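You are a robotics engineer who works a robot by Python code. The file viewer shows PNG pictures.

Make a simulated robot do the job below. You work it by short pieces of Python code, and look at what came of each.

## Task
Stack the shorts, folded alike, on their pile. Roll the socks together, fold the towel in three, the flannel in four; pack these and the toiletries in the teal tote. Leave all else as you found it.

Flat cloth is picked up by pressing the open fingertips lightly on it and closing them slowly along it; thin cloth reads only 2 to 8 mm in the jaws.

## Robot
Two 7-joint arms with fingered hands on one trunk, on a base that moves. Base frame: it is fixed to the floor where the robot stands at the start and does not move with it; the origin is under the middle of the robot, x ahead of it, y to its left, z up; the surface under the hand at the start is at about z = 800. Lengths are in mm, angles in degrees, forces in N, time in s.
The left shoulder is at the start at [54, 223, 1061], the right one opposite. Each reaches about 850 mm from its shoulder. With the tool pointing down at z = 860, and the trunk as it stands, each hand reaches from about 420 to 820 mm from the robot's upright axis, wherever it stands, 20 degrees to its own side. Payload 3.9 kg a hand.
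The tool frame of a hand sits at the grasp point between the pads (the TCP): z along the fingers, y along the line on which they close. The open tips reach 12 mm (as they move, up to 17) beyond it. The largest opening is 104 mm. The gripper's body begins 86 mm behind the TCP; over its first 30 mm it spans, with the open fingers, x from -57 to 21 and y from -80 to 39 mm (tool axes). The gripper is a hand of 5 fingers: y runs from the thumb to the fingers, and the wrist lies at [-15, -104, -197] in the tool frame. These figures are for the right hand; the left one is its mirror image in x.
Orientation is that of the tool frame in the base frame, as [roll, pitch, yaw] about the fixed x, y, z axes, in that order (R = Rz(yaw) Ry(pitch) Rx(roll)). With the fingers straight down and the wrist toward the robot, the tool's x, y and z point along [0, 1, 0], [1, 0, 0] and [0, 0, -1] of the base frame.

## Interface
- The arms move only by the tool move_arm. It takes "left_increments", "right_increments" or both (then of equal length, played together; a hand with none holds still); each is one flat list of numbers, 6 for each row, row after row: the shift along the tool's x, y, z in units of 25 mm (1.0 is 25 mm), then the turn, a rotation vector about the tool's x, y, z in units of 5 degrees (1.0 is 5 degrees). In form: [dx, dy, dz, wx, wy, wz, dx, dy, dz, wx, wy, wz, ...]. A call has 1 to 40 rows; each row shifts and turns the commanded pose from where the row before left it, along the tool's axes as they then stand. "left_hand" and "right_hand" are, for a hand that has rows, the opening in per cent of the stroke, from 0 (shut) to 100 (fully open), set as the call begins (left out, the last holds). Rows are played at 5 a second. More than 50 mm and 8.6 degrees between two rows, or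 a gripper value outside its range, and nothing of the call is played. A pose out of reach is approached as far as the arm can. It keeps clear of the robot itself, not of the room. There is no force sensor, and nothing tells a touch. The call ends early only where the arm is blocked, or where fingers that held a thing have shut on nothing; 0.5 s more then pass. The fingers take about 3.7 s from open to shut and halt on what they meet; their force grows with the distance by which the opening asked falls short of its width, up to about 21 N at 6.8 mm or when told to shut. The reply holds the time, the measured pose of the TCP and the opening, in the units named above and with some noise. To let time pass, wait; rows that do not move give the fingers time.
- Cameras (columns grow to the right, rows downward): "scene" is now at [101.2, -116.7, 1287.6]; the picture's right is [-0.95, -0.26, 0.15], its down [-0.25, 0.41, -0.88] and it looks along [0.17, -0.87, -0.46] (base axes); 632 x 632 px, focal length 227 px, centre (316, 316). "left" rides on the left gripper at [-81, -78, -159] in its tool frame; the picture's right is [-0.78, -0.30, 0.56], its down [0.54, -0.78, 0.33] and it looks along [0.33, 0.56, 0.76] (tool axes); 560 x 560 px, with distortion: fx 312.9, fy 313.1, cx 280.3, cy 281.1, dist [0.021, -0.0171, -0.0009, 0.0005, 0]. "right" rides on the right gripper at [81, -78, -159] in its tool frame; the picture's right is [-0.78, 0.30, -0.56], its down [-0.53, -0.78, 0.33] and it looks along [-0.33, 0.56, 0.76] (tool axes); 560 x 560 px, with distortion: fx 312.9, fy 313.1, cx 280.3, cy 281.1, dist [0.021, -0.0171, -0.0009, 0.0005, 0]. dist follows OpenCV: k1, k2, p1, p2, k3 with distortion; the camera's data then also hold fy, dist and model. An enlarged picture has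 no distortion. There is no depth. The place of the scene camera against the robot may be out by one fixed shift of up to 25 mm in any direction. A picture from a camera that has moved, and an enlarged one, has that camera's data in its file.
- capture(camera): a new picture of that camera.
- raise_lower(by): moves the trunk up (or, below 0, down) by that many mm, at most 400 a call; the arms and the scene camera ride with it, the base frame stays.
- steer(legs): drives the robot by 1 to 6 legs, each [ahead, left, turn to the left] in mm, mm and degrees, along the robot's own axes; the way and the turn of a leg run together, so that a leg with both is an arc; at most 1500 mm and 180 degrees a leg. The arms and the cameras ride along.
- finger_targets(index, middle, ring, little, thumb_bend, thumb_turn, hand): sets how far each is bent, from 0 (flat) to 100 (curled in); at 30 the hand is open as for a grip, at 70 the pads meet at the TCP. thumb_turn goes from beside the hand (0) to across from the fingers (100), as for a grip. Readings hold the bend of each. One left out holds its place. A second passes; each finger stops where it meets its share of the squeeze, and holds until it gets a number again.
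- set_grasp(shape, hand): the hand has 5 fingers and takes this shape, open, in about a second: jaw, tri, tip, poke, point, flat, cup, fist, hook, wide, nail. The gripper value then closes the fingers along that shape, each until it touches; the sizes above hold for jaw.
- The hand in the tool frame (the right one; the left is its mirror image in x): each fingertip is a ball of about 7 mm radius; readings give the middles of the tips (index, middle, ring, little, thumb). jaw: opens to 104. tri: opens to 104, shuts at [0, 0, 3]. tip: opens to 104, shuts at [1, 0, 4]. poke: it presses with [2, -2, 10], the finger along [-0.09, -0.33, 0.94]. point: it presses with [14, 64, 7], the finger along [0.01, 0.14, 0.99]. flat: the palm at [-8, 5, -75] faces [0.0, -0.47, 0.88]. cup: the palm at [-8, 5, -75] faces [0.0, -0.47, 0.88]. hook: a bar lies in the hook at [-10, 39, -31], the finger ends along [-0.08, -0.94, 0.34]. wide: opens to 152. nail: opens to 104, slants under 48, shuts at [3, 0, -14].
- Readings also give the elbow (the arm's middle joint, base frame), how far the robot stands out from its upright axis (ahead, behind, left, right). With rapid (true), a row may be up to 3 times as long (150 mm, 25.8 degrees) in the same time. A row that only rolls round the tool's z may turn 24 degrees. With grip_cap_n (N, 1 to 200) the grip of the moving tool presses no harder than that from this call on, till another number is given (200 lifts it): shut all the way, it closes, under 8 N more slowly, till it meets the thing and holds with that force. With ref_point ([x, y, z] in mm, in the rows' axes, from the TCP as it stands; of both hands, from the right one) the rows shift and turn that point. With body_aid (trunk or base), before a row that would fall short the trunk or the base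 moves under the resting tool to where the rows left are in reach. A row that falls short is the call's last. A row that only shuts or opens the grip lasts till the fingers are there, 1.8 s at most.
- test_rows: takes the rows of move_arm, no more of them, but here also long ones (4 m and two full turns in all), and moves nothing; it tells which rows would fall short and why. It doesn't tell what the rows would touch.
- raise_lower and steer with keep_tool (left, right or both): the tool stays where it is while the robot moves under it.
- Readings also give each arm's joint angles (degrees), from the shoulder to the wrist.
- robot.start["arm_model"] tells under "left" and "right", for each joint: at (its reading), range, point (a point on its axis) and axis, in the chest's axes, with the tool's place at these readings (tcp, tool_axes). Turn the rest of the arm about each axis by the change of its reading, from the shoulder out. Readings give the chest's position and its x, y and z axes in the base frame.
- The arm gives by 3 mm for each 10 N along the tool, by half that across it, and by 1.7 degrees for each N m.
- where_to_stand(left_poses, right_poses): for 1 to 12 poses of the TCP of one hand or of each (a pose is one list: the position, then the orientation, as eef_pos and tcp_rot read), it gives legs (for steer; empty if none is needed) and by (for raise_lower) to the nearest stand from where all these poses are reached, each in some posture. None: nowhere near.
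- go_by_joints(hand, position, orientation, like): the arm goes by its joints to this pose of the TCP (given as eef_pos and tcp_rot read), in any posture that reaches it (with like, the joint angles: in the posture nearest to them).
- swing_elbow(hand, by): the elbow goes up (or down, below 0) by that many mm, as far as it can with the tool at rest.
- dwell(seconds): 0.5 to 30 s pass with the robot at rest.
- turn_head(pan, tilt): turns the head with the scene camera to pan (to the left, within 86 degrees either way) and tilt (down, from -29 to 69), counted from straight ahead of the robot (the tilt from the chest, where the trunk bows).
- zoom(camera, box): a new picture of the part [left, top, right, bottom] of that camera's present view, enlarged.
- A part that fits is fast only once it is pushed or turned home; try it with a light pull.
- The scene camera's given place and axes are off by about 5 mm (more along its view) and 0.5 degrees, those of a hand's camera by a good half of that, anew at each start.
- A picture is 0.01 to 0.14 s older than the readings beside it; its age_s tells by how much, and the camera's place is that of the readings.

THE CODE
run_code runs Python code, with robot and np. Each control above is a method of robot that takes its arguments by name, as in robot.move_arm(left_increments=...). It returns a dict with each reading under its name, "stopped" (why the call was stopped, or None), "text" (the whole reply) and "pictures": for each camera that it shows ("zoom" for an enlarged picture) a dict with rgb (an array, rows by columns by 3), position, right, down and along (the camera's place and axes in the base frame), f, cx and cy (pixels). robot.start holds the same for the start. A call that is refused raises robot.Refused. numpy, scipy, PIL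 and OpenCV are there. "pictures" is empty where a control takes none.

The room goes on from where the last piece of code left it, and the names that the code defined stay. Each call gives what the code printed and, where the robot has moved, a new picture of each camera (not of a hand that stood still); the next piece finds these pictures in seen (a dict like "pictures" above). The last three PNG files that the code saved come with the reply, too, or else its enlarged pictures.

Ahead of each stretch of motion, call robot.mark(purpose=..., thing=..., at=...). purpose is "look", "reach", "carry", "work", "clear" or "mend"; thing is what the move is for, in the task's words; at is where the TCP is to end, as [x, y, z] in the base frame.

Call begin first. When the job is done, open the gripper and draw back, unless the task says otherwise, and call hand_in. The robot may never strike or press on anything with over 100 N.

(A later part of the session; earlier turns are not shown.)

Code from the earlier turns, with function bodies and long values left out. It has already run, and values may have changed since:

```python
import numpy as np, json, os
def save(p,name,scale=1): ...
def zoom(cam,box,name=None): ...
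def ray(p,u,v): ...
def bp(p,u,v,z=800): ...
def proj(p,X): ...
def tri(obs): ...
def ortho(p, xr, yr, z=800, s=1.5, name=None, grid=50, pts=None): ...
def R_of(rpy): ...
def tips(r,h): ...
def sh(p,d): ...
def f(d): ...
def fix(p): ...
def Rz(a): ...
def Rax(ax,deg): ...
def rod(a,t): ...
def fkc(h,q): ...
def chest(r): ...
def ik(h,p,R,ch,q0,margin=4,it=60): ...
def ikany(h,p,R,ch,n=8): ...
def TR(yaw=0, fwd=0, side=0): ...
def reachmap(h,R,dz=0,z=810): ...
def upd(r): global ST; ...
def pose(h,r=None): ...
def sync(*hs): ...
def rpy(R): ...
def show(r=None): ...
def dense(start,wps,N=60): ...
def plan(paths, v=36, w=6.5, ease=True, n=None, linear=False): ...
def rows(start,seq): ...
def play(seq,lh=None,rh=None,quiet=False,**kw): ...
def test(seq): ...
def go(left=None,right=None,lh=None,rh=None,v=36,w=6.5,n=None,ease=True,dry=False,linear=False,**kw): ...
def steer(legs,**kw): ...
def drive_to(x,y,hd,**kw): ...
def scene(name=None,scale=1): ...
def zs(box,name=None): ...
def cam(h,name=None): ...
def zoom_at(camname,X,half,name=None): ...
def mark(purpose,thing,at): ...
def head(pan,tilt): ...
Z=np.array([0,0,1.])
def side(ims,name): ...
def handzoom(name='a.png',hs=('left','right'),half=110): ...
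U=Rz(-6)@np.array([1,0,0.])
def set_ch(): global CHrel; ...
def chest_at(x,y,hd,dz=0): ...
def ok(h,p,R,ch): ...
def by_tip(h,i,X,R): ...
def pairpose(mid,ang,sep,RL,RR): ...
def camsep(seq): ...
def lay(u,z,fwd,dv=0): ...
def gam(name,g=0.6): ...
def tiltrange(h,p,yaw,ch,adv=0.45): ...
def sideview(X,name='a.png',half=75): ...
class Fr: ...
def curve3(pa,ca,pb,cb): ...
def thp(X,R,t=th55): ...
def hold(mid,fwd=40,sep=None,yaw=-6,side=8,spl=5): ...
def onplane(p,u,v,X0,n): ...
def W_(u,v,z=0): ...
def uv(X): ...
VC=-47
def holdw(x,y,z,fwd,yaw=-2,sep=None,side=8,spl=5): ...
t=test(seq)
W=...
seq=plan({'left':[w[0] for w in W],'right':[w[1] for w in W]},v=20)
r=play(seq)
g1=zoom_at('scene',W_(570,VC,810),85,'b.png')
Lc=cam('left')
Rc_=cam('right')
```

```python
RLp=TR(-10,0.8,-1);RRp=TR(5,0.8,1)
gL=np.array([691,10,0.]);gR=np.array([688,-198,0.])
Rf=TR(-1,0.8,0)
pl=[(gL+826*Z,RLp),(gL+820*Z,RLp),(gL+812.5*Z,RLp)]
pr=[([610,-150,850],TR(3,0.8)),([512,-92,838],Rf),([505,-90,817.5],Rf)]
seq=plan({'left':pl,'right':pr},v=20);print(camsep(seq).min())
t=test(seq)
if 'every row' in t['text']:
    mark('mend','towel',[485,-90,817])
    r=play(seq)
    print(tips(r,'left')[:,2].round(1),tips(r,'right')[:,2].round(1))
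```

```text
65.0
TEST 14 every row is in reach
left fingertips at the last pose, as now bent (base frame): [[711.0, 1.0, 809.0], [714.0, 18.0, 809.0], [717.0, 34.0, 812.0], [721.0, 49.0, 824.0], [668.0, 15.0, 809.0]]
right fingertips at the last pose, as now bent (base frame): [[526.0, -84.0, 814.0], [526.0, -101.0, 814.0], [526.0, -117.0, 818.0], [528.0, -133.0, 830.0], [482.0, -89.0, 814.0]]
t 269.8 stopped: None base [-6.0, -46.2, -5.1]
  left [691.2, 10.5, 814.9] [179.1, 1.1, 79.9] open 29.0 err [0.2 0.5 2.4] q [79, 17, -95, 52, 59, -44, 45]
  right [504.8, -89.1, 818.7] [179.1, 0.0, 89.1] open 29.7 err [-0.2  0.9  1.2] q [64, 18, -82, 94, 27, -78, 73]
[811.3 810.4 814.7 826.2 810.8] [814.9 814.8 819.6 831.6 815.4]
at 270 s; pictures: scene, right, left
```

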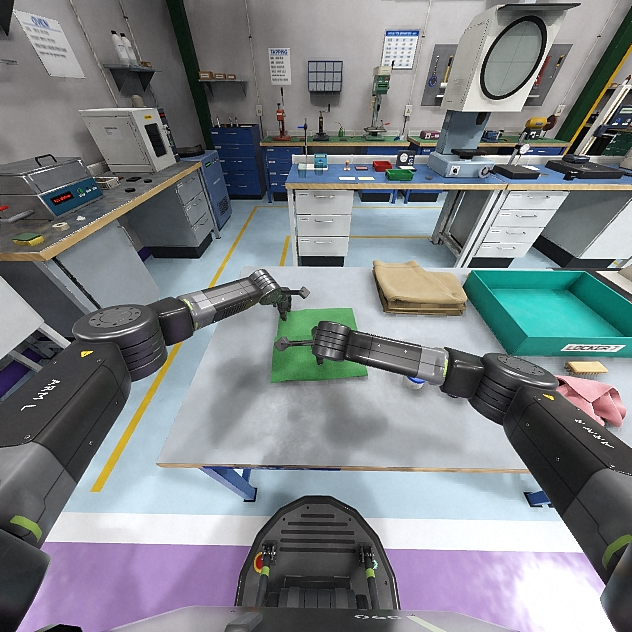

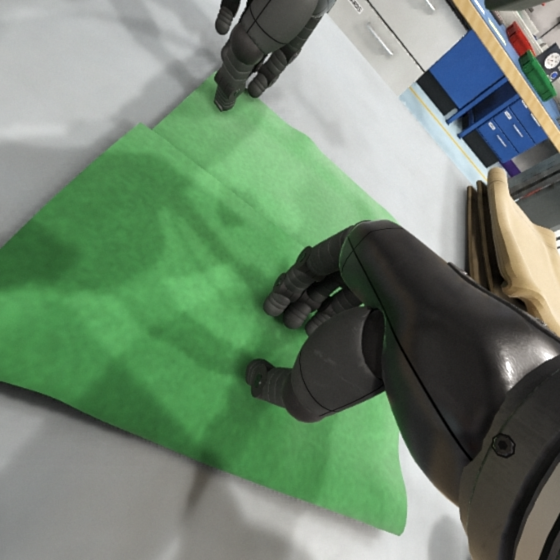

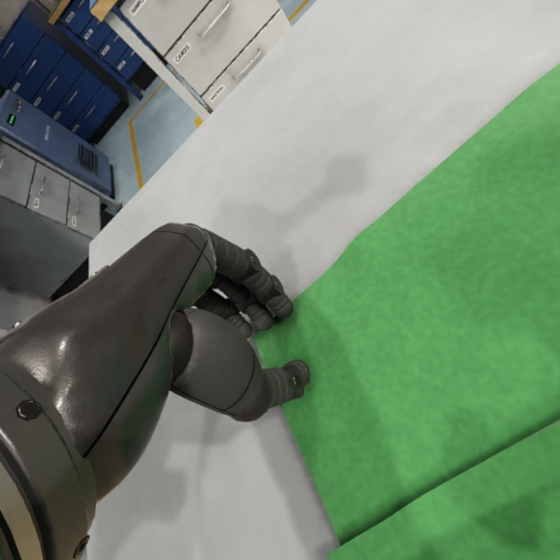

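```python
r=go(right=[([500,-90,818.6],Rf),([484,-91,818.6],Rf)],v=5)
r=go(right=[([500,-100,845],Rf),([620,-165,852],TR(3,0.8)),(gR+830*Z,RRp)],v=22)
g1=zoom_at('scene',W_(570,VC,810),85,'b.png')
Lc=cam('left');Rc_=cam('right')
side([ortho(Lc,(620,780),(-80,80),z=804,s=3,grid=20,pts=tips(r,'left')),ortho(Rc_,(620,780),(-270,-110),z=804,s=3,grid=20,pts=tips(r,'right'))],'c.png')
ortho(g1,(380,780),(-300,100),z=808,s=2,name='a.png')
```

```text
t 271.6 stopped: None base [-6.0, -46.2, -5.1]
  left [691.2, 10.3, 814.8] [179.1, 1.1, 79.9] open 29.4 err [0.2 0.3 2.3] q [79, 17, -95, 51, 59, -44, 45]
  right [483.3, -90.0, 819.2] [179.2, 0.0, 88.7] open 23.1 err [-0.7  1.   0.6] q [63, 20, -83, 99, 26, -81, 76]
t 274.6 stopped: None base [-6.1, -46.2, -5.1]
  left [691.2, 10.3, 814.9] [179.2, 1.1, 79.9] open 29.4 err [0.2 0.3 2.4] q [79, 17, -95, 52, 59, -44, 45]
  right [687.4, -197.8, 829.6] [179.2, -0.8, 95.0] open 28.7 err [-0.6  0.2 -0.4] q [72, 11, -73, 44, 51, -49, 28]
at 275 s; pictures: scene, right, b.png, c.png, a.png
```

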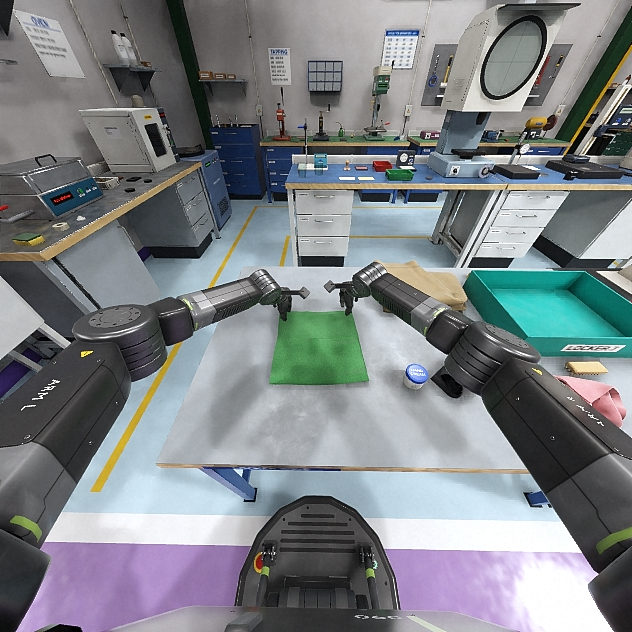

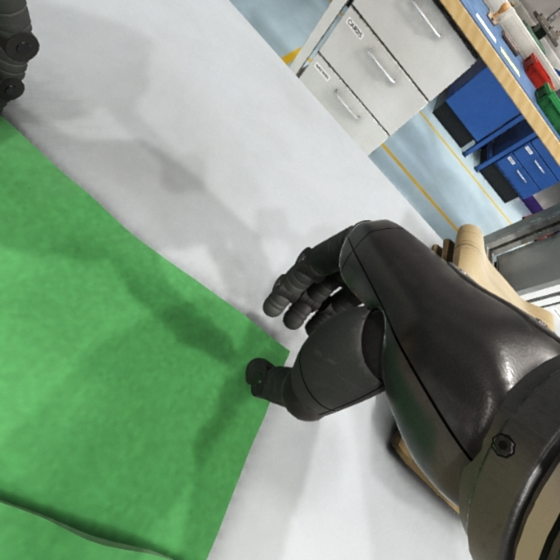

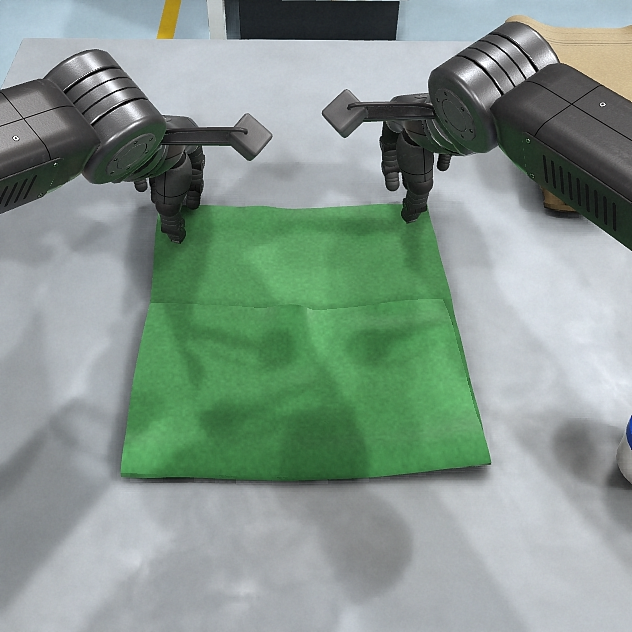

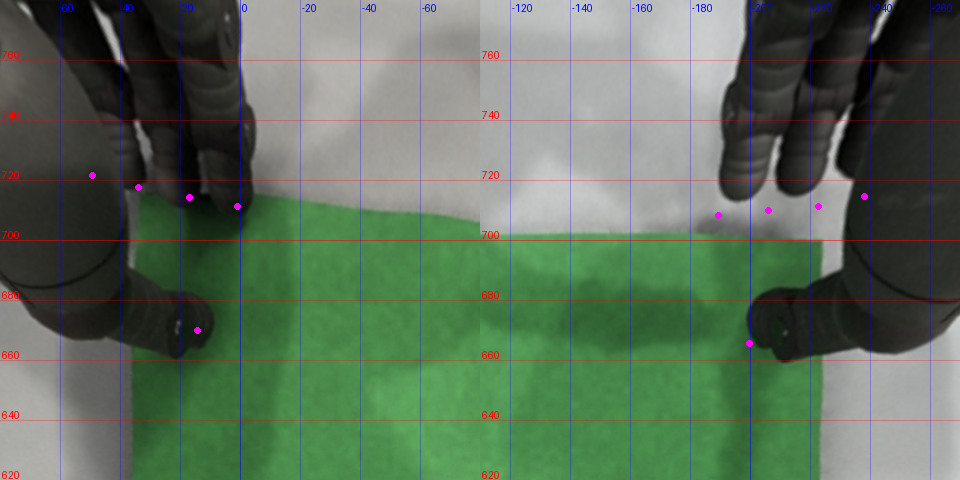

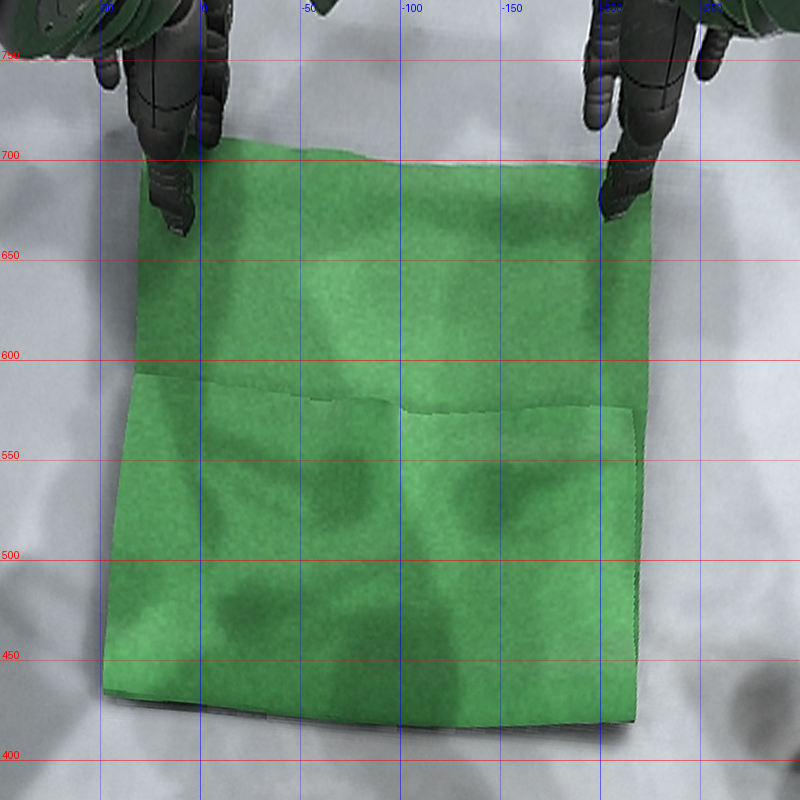

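```python
RLs=TR(-8,-1.6,-2);RRs=TR(2,-1.6,2)
sL=np.array([554,6,0.]);sR=np.array([543,-186,0.])
pl=[(gL+[-3,0,840],RLp),(sL+[20,0,848],RLs),(sL+[0,0,836],RLs),(sL+815.3*Z,RLs)]
pr=[(gR+[-8,0,842],RRp),(sR+[20,0,848],RRs),(sR+[0,0,836],RRs),(sR+815.3*Z,RRs)]
seq=plan({'left':pl,'right':pr},v=16);print(camsep(seq).min())
mark('mend','towel',sR+815*Z)
r=play(seq,lh=80,rh=80)
print(tips(r,'left').round(1),tips(r,'right').round(1))
handzoom('a.png',half=170)
```

```text
55.0
t 277.9 stopped: None base [-6.1, -46.2, -5.1]
  left [553.5, 6.0, 817.0] [-178.5, 2.1, 82.2] open 83.3 err [-0.5  0.   1.7] q [80, 32, -100, 92, 43, -58, 76]
  right [542.7, -185.5, 816.6] [-178.4, -2.1, 91.8] open 82.6 err [-0.3  0.5  1.3] q [64, 30, -78, 90, 38, -65, 58]
[[600.7  -6.5 811.4]
 [603.2  10.3 812. ]
 [606.1  25.7 814.2]
 [605.1  41.2 827.8]
 [504.   13.2 815.3]] [[ 591.5 -178.3  810.9]
 [ 591.7 -195.   810.9]
 [ 592.9 -210.4  813.7]
 [ 590.4 -226.8  827.9]
 [ 492.5 -187.2  815.4]]
at 278 s; pictures: scene, right, left, a.png
```

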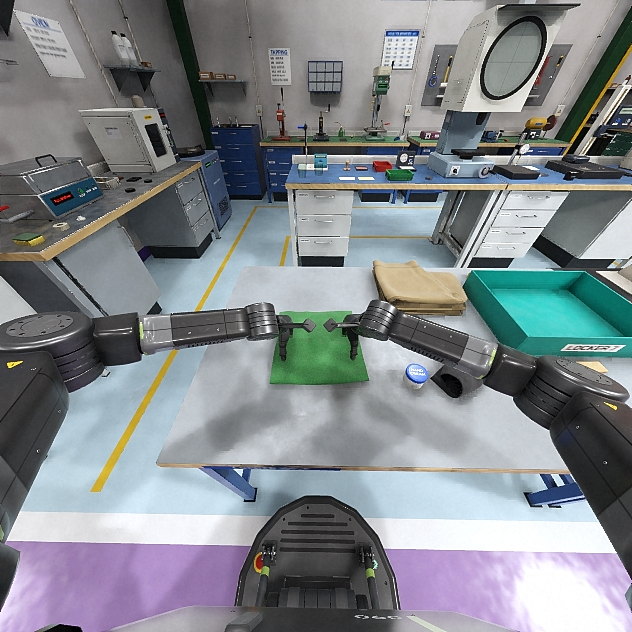

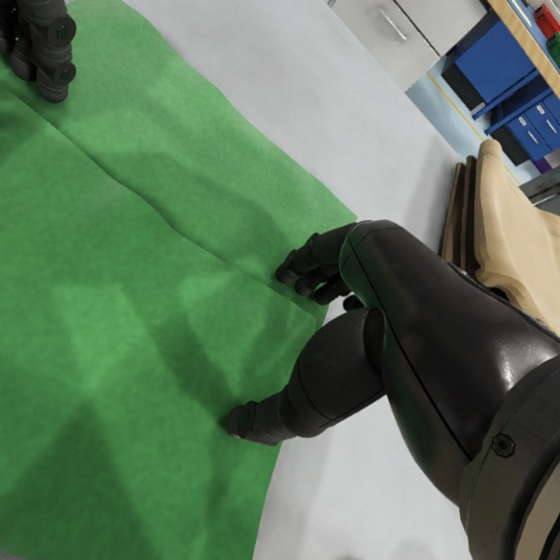

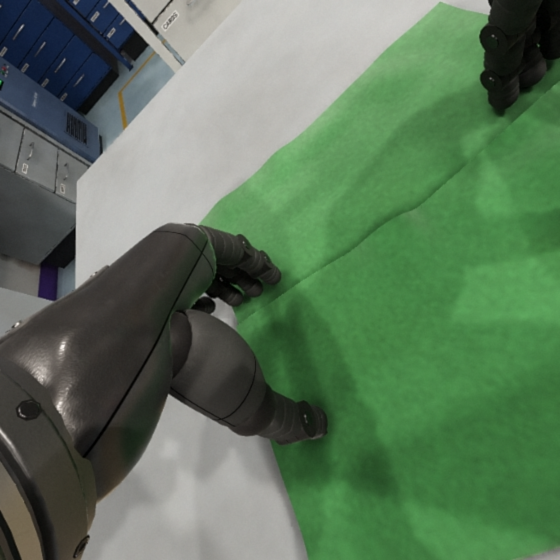

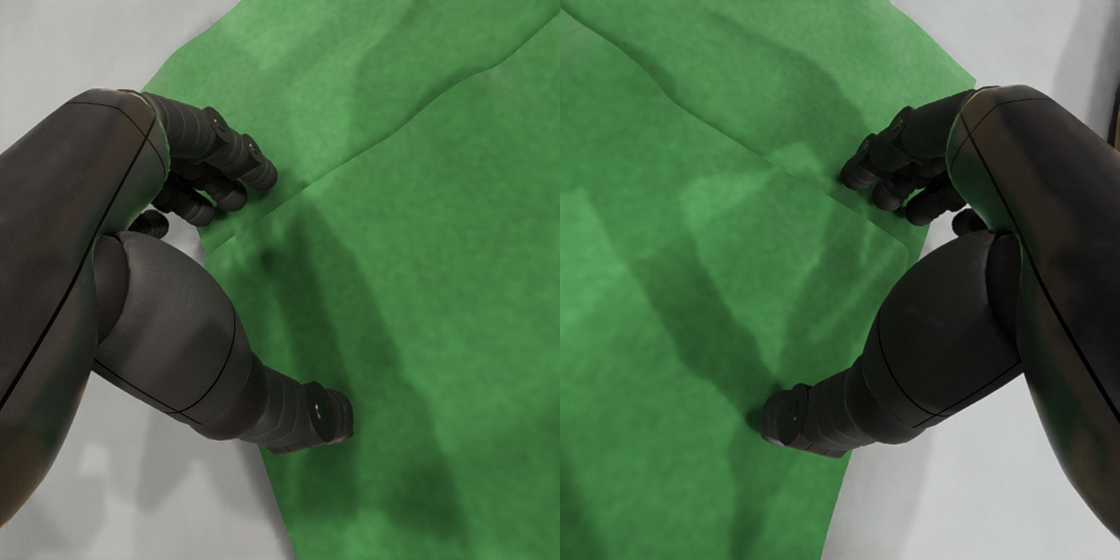

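```python
dl=Rz(-8)@np.array([-10.,0,0]);dr=Rz(2)@np.array([-10.,0,0])
r=go([(sL+dl+814.8*Z,RLs)],[(sR+dr+814.8*Z,RRs)],n=4,ease=False,lh=100,rh=100)
print(tips(r,'left').round(1),tips(r,'right').round(1))
g1=zoom_at('scene',W_(570,VC,810),85,'b.png')
Lc=cam('left');Rc_=cam('right')
side([ortho(Lc,(380,760),(-280,100),z=806,s=1.6,grid=20),ortho(Rc_,(380,760),(-280,100),z=806,s=1.6,grid=20)],'c.png')
```

```text
t 279.2 stopped: None base [-6.0, -46.2, -5.1]
  left [544.1, 7.9, 816.2] [-178.5, 2.2, 82.2] open 96.6 err [0.  0.5 1.4] q [80, 33, -100, 95, 42, -60, 77]
  right [532.5, -185.2, 815.5] [-178.5, -2.1, 91.8] open 98.3 err [-0.5  1.1  0.7] q [64, 31, -78, 93, 37, -66, 60]
[[600.7  -5.8 812.6]
 [608.   10.7 810.5]
 [606.8  26.8 812.1]
 [607.1  43.  831.6]
 [484.4  16.1 816.8]] [[ 590.8 -176.4  810.8]
 [ 596.5 -193.9  810.2]
 [ 592.1 -210.1  812.3]
 [ 588.  -224.9  830.1]
 [ 472.6 -187.3  815.7]]
at 282 s; pictures: scene, right, left, b.png, c.png
```

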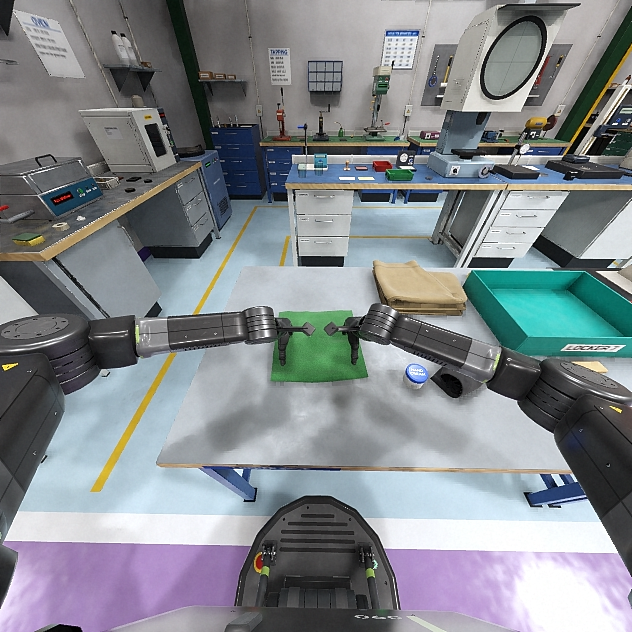

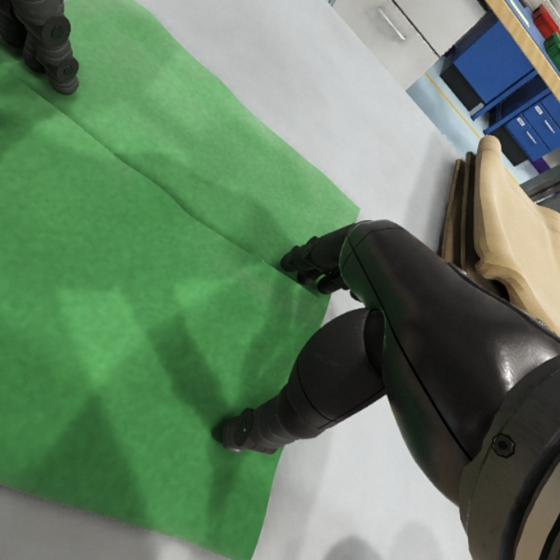

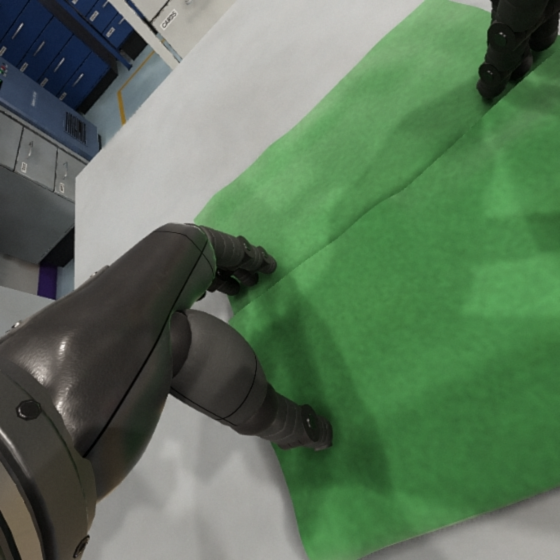

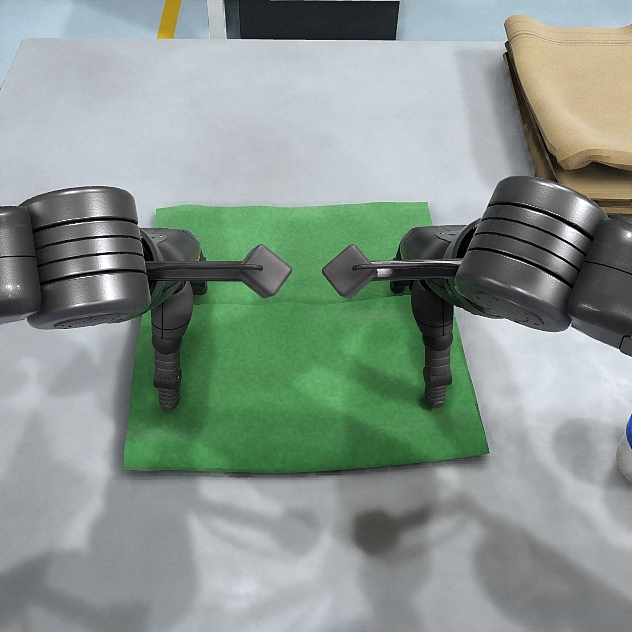

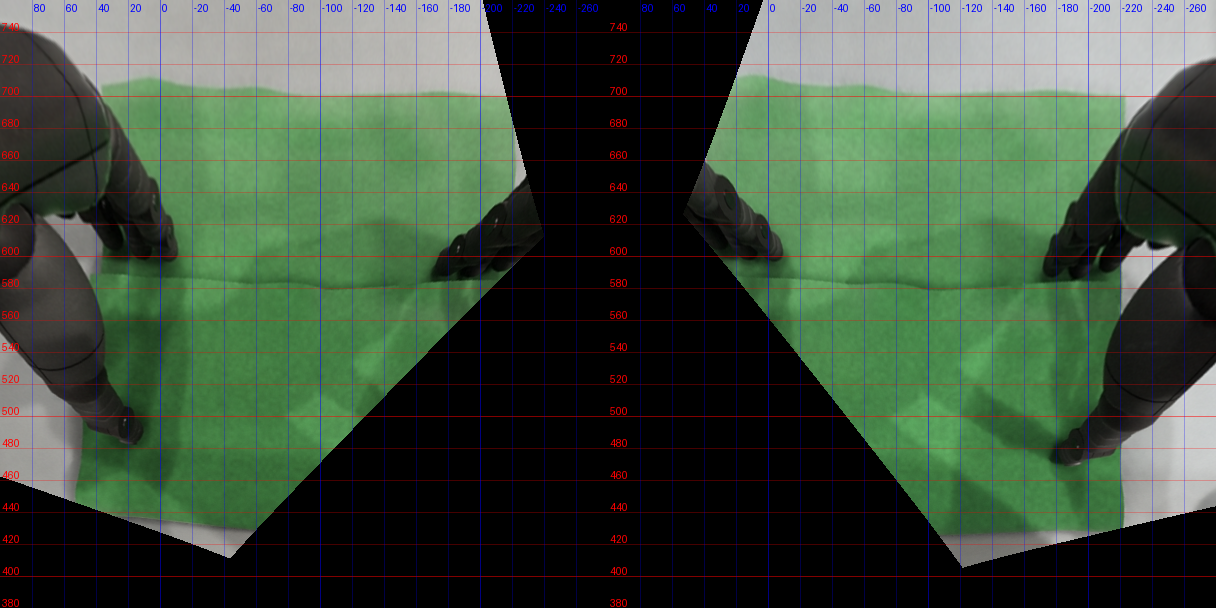

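```python
gL=np.array([684,10,0.]);gR=np.array([676,-197,0.])
pl=[(sL+dl+838*Z,RLs),(gL+[-10,0,845],RLp),(gL+830*Z,RLp),(gL+812.5*Z,RLp)]
pr=[(sR+dr+838*Z,RRs),(gR+[-10,0,845],RRp),(gR+830*Z,RRp),(gR+812.5*Z,RRp)]
mark('mend','towel',gR+813*Z)
r=go([pl[0]],[pr[0]],v=14)
r=go(pl[1:],pr[1:],n=16,lh=28,rh=28)
print(tips(r,'left').round(1),tips(r,'right').round(1))
handzoom('a.png',half=120)
```

```text
t 284.3 stopped: None base [-6.0, -46.2, -5.1]
  left [543.9, 7.6, 838.9] [-178.4, 2.2, 82.1] open 101.8 err [-0.2  0.2  0.9] q [82, 34, -99, 97, 44, -62, 76]
  right [532.4, -185.5, 838.1] [-178.3, -2.1, 91.8] open 101.8 err [-0.6  0.8  0.1] q [67, 32, -78, 95, 39, -68, 60]
t 287.8 stopped: None base [-6.1, -46.2, -5.1]
  left [684.3, 10.8, 815.0] [179.3, 1.2, 80.4] open 30.4 err [0.3 0.8 2.5] q [80, 18, -98, 55, 59, -44, 49]
  right [675.5, -196.5, 814.8] [179.0, -1.2, 94.9] open 29.7 err [-0.5  0.5  2.3] q [71, 13, -74, 48, 49, -49, 32]
[[705.4   1.1 811.9]
 [707.5  17.9 810.8]
 [710.3  33.8 814.4]
 [715.5  49.1 826.4]
 [662.9  14.1 811.8]] [[ 697.1 -188.   811.8]
 [ 696.8 -205.9  812.1]
 [ 699.6 -221.1  814.4]
 [ 703.3 -237.4  826.6]
 [ 654.6 -198.3  811.3]]
at 288 s; pictures: scene, right, left, a.png
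```

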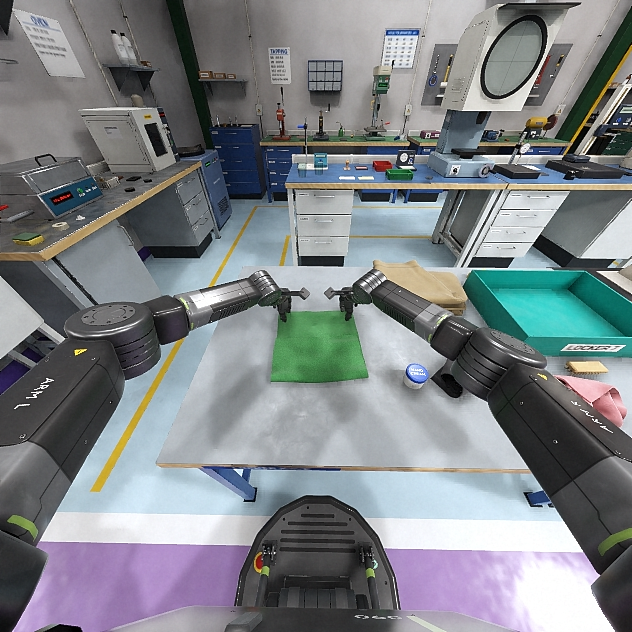

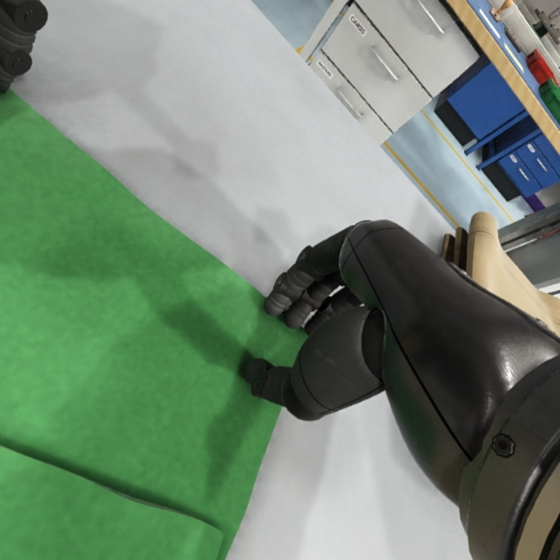

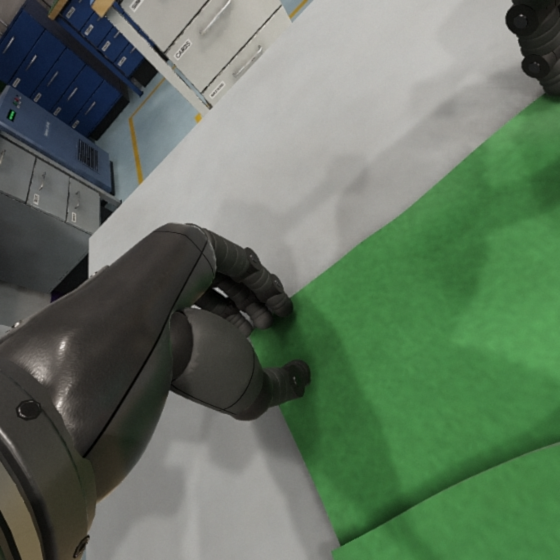

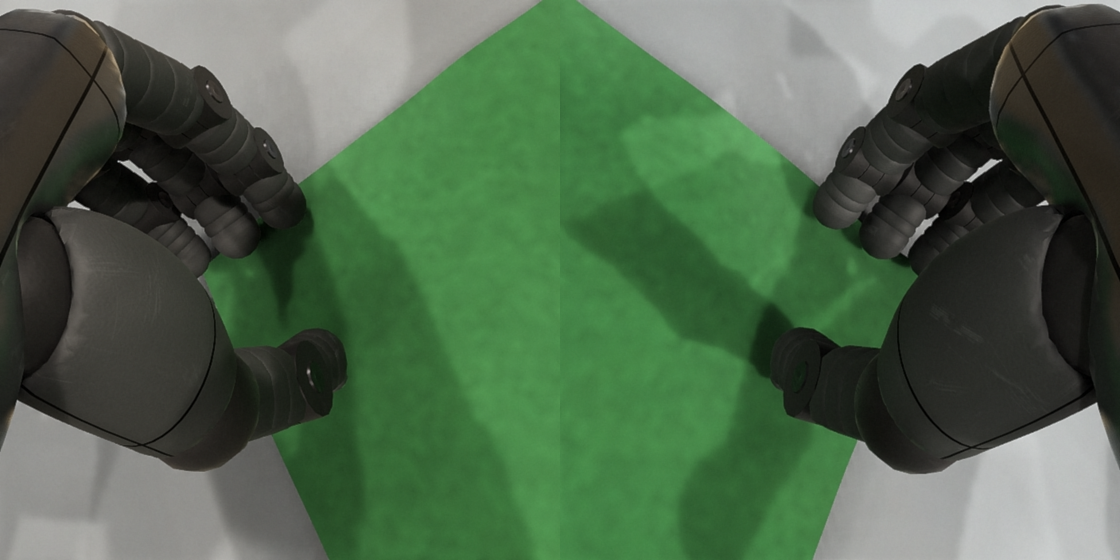

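```python
r=go([(gL+813*Z,TR(-10,0.3,-1))],[(gR+813*Z,TR(5,0.3,1))],n=6,lh=0,rh=0)
for h in ('left','right'): print(r[h+'_fingertips'])
SEPT=204
def hw(x,y,z,fwd,yaw=-2.2): return hold([x,y,z],fwd,SEPT,yaw,4,7)
W=[hw(672,-93,860,2),hw(650,-93,1000,12)]
mark('mend','towel',W[-1][1][0])
r=go([w[0] for w in W],[w[1] for w in W],v=16)
g1=zoom_at('scene',[620,-93,900],120,'b.png')
```

```text
t 291.1 stopped: None base [-6.1, -46.2, -5.1]
  left [684.5, 10.9, 816.0] [179.5, 1.3, 80.4] open 0.0 err [0.5 0.9 3. ] q [80, 18, -98, 54, 60, -44, 48]
  right [676.1, -195.8, 815.8] [179.5, -1.0, 94.9] open 0.0 err [0.1 1.2 2.8] q [71, 12, -74, 47, 50, -49, 31]
[[-7.1, 5.2, 5.0], [11.3, 5.9, 5.4], [27.0, 0.4, 0.5], [42.5, 1.4, -11.3], [-0.3, -9.1, 3.3]]
[[10.5, 5.1, 5.9], [-10.5, 5.2, 4.1], [-27.9, -0.3, 1.0], [-42.2, 2.1, -12.3], [1.6, -10.9, 2.7]]
t 294.3 stopped: None base [-6.1, -46.2, -5.1]
  left [654.1, 10.1, 999.8] [168.3, 3.8, 80.2] open 0.0 err [ 0.2  1.2 -0.2] q [94, 32, -93, 85, 52, -56, 63]
  right [645.7, -194.2, 999.1] [168.3, -3.7, 95.3] open 0.0 err [-0.4  0.7 -0.9] q [80, 27, -70, 81, 46, -63, 46]
at 295 s; pictures: scene, right, left, b.png
```

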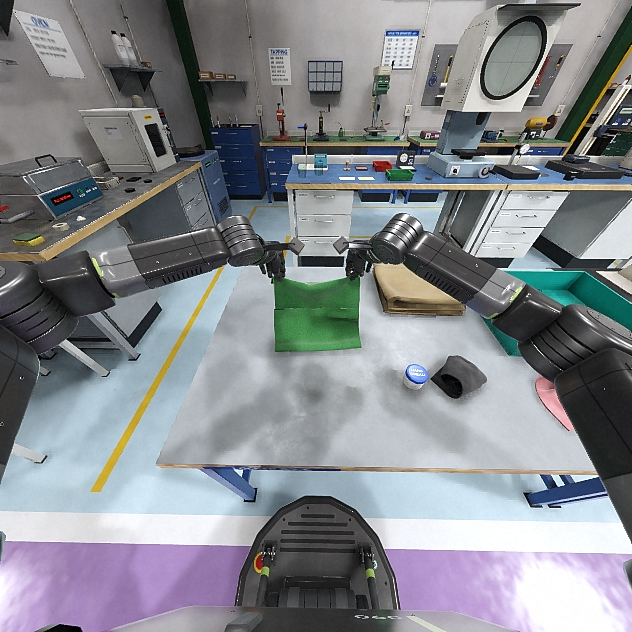

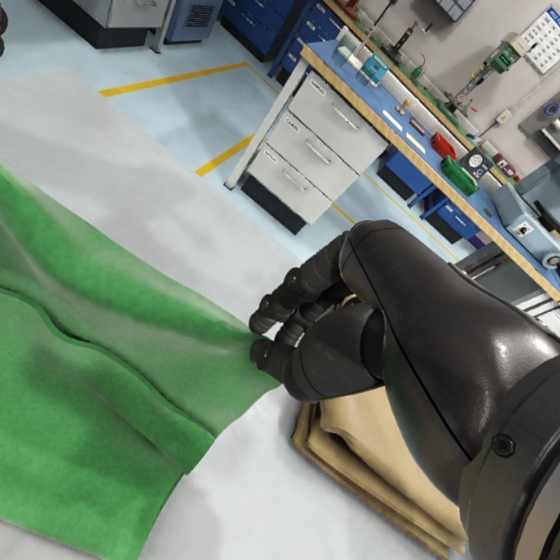

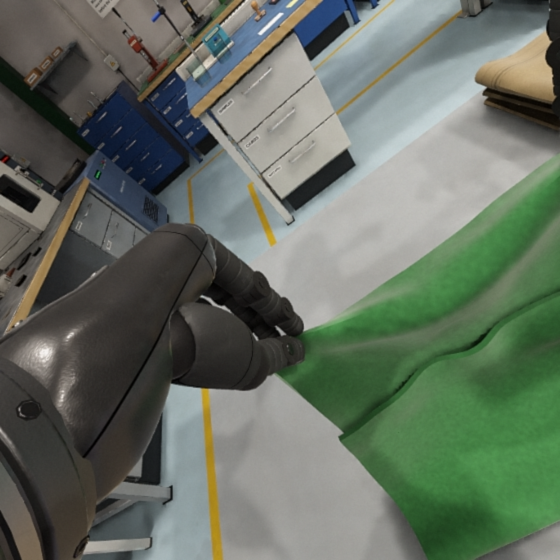

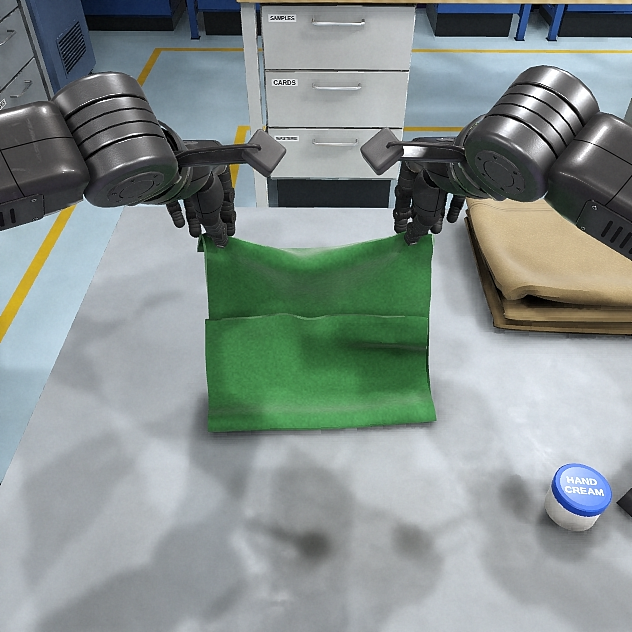

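```python
import inspect
sync()
show()
scene('a.png',1.5)
```

```text
t 294.3 stopped: None base [-6.1, -46.2, -5.1]
  left [654.1, 10.1, 999.8] [168.3, 3.8, 80.2] open 0.0 err [0. 0. 0.] q [94, 32, -93, 85, 52, -56, 63]
  right [645.7, -194.2, 999.1] [168.3, -3.7, 95.3] open 0.0 err [0. 0. 0.] q [80, 27, -70, 81, 46, -63, 46]
at 295 s; pictures: a.png
```

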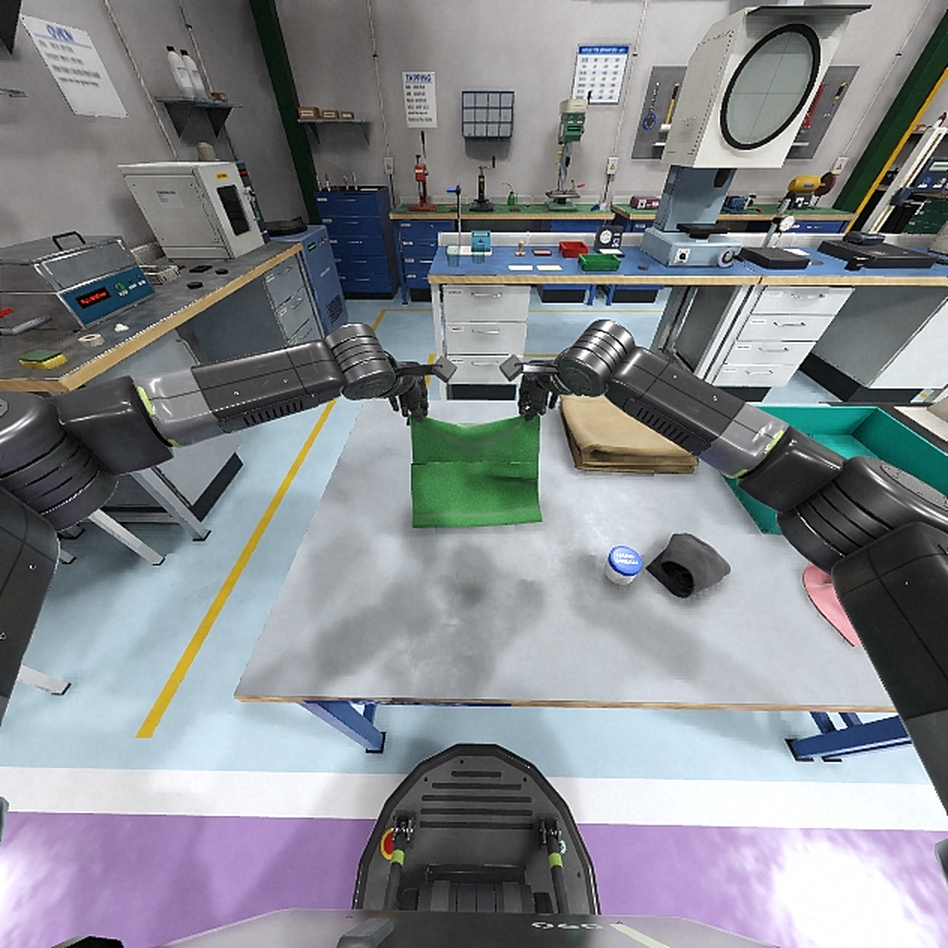

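```python
zs([240,240,400,400],'b.png')
P=[hw(665,-93,1080,25),hw(700,-94,1170,42),hw(745,-96,1250,55)]
seq=plan({'left':[p[0] for p in P],'right':[p[1] for p in P]},v=30,w=5)
test(seq);print(camsep(seq))
```

```text
TEST 11 every row is in reach
left fingertips at the last pose, as now bent (base frame): [[753.0, -2.0, 1253.0], [757.0, 15.0, 1252.0], [754.0, 33.0, 1249.0], [748.0, 50.0, 1257.0], [746.0, 5.0, 1242.0]]
right fingertips at the last pose, as now bent (base frame): [[746.0, -188.0, 1253.0], [748.0, -208.0, 1252.0], [744.0, -225.0, 1249.0], [737.0, -243.0, 1258.0], [736.0, -197.0, 1241.0]]
[ 92.  95.  98. 101. 103. 105. 106. 108. 109. 109. 109.]
at 295 s; pictures: scene, b.png
```

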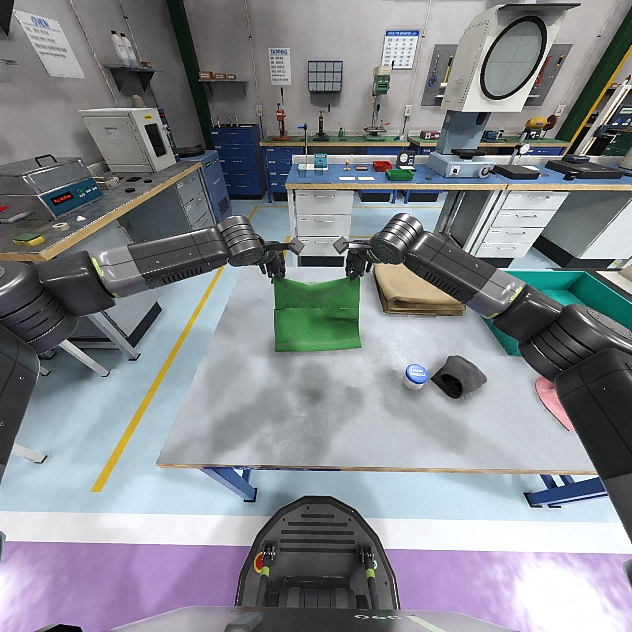

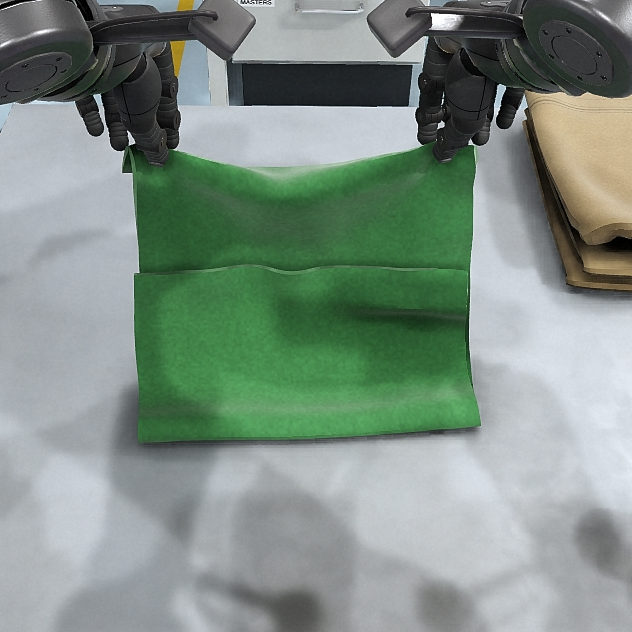

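```python
mark('mend','towel',[745,-96,1250])
play(seq)
scene('a.png',1.5);zs([220,170,420,370],'b.png')
```

```text
t 297.5 stopped: None base [-6.1, -46.2, -5.1]
  left [747.8, 6.4, 1250.9] [124.7, 2.7, 77.3] open 0.0 err [-1.1  0.5  0.9] q [101, 30, -84, 78, 15, -42, 78]
  right [740.4, -198.4, 1251.0] [124.7, -2.5, 98.3] open 0.0 err [-0.7 -0.5  1. ] q [88, 23, -61, 72, 18, -38, 54]
at 299 s; pictures: scene, right, left, a.png, b.png
```

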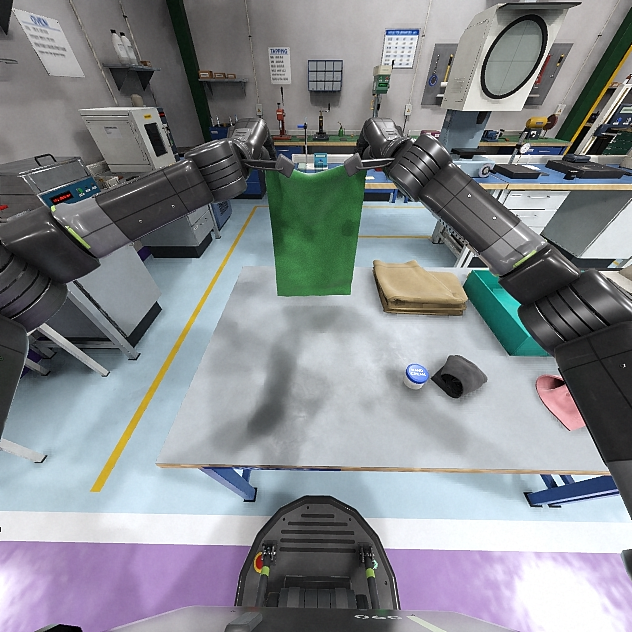

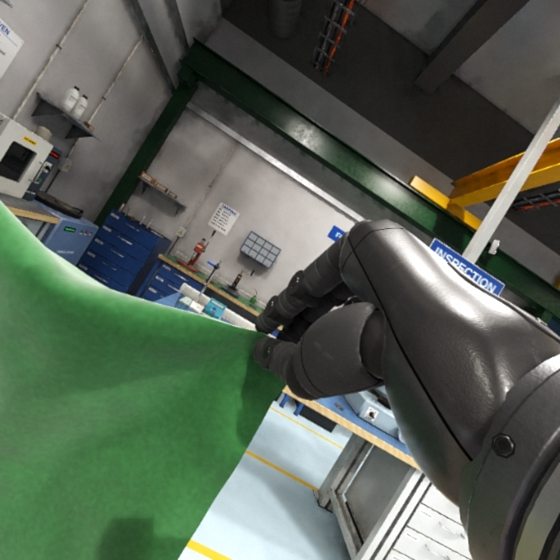

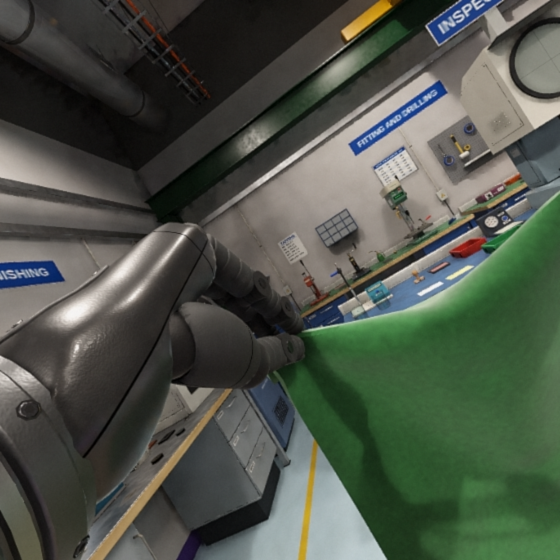

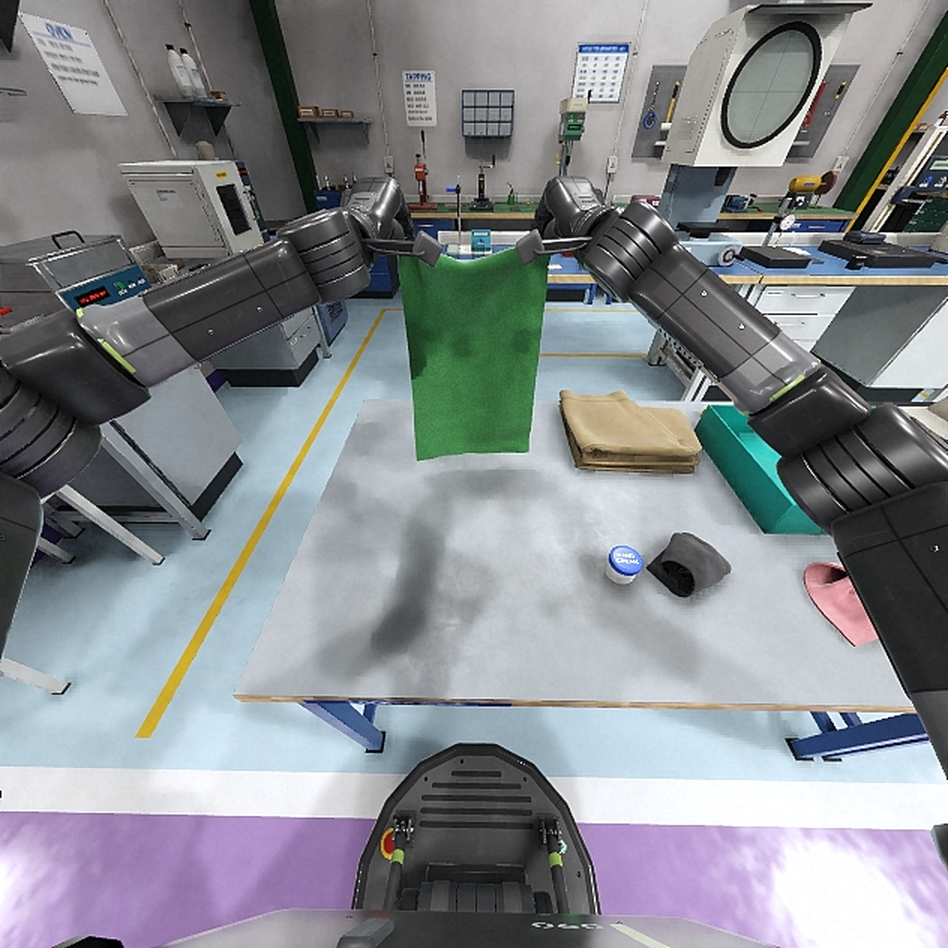

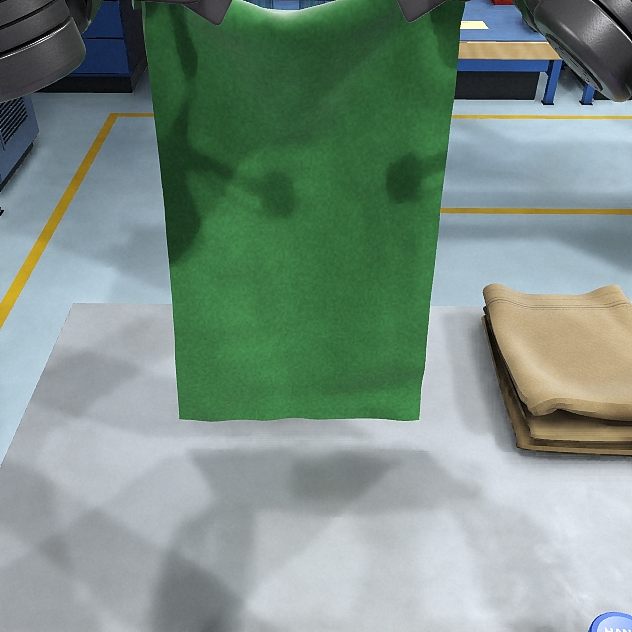

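```python
z=zs([220,170,420,370])
for (u,v) in [(180,419),(420,420)]:
    o=np.array(z['position']);d=bp(z,u,v,800)-o
    for x in (720,735,750):
        t=(x-o[0])/d[0];print((o+t*d).round())
pl=cam('left','a.png');pr=cam('right','b.png')
```

```text
[720.  34. 843.]
[735.  36. 830.]
[750.  38. 817.]
[ 720. -234.  821.]
[ 735. -238.  808.]
[ 750. -243.  794.]
at 303 s; pictures: a.png, b.png
```

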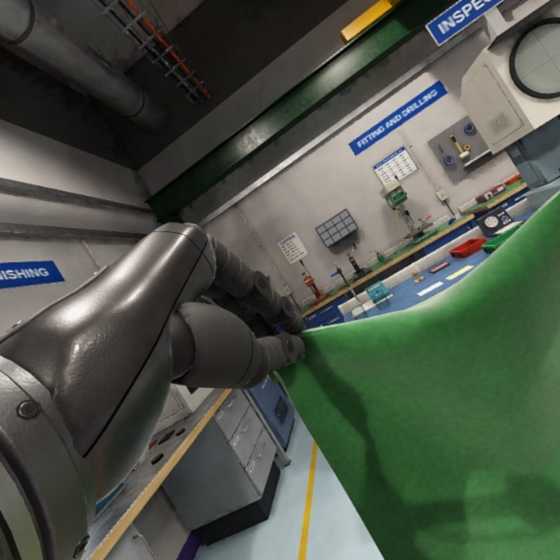

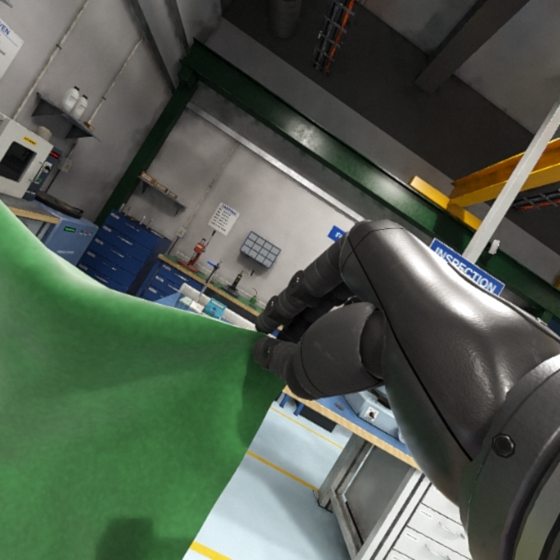

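```python
P=[hw(735,-95,1220,53),hw(586,-90,1077,30),hw(445,-84,945,5)]
seq=plan({'left':[p[0] for p in P],'right':[p[1] for p in P]},v=24,w=5)
r=test(seq);print(camsep(seq))
if 'every row' in r['text']:
    mark('work','towel',[445,-84,945])
    play(seq)
    p=scene('a.png',1.5);z=zs([230,250,410,430],'b.png')
    ortho([p,z],(300,850),(-320,130),804,1.5,'c.png')
```

```text
TEST 20 every row is in reach
left fingertips at the last pose, as now bent (base frame): [[456.0, 8.0, 939.0], [458.0, 27.0, 939.0], [454.0, 45.0, 942.0], [457.0, 60.0, 953.0], [442.0, 17.0, 940.0]]
right fingertips at the last pose, as now bent (base frame): [[449.0, -180.0, 940.0], [449.0, -198.0, 939.0], [444.0, -214.0, 941.0], [446.0, -230.0, 953.0], [433.0, -187.0, 941.0]]
[109. 109. 109. 108. 108. 107. 106. 105. 104. 103. 102. 101.  99.  98.
  96.  94.  92.  90.  89.  88.]
t 307.0 stopped: None base [-6.1, -46.2, -5.1]
  left [449.5, 17.8, 943.7] [174.9, 4.3, 80.3] open 0.0 err [ 0.6 -0.1 -1.3] q [87, 45, -93, 127, 42, -77, 86]
  right [441.1, -186.5, 944.2] [174.8, -4.3, 95.3] open 0.0 err [ 0.  -0.6 -0.8] q [68, 44, -70, 125, 40, -81, 67]
at 307 s; pictures: scene, right, left, a.png, b.png, c.png
```

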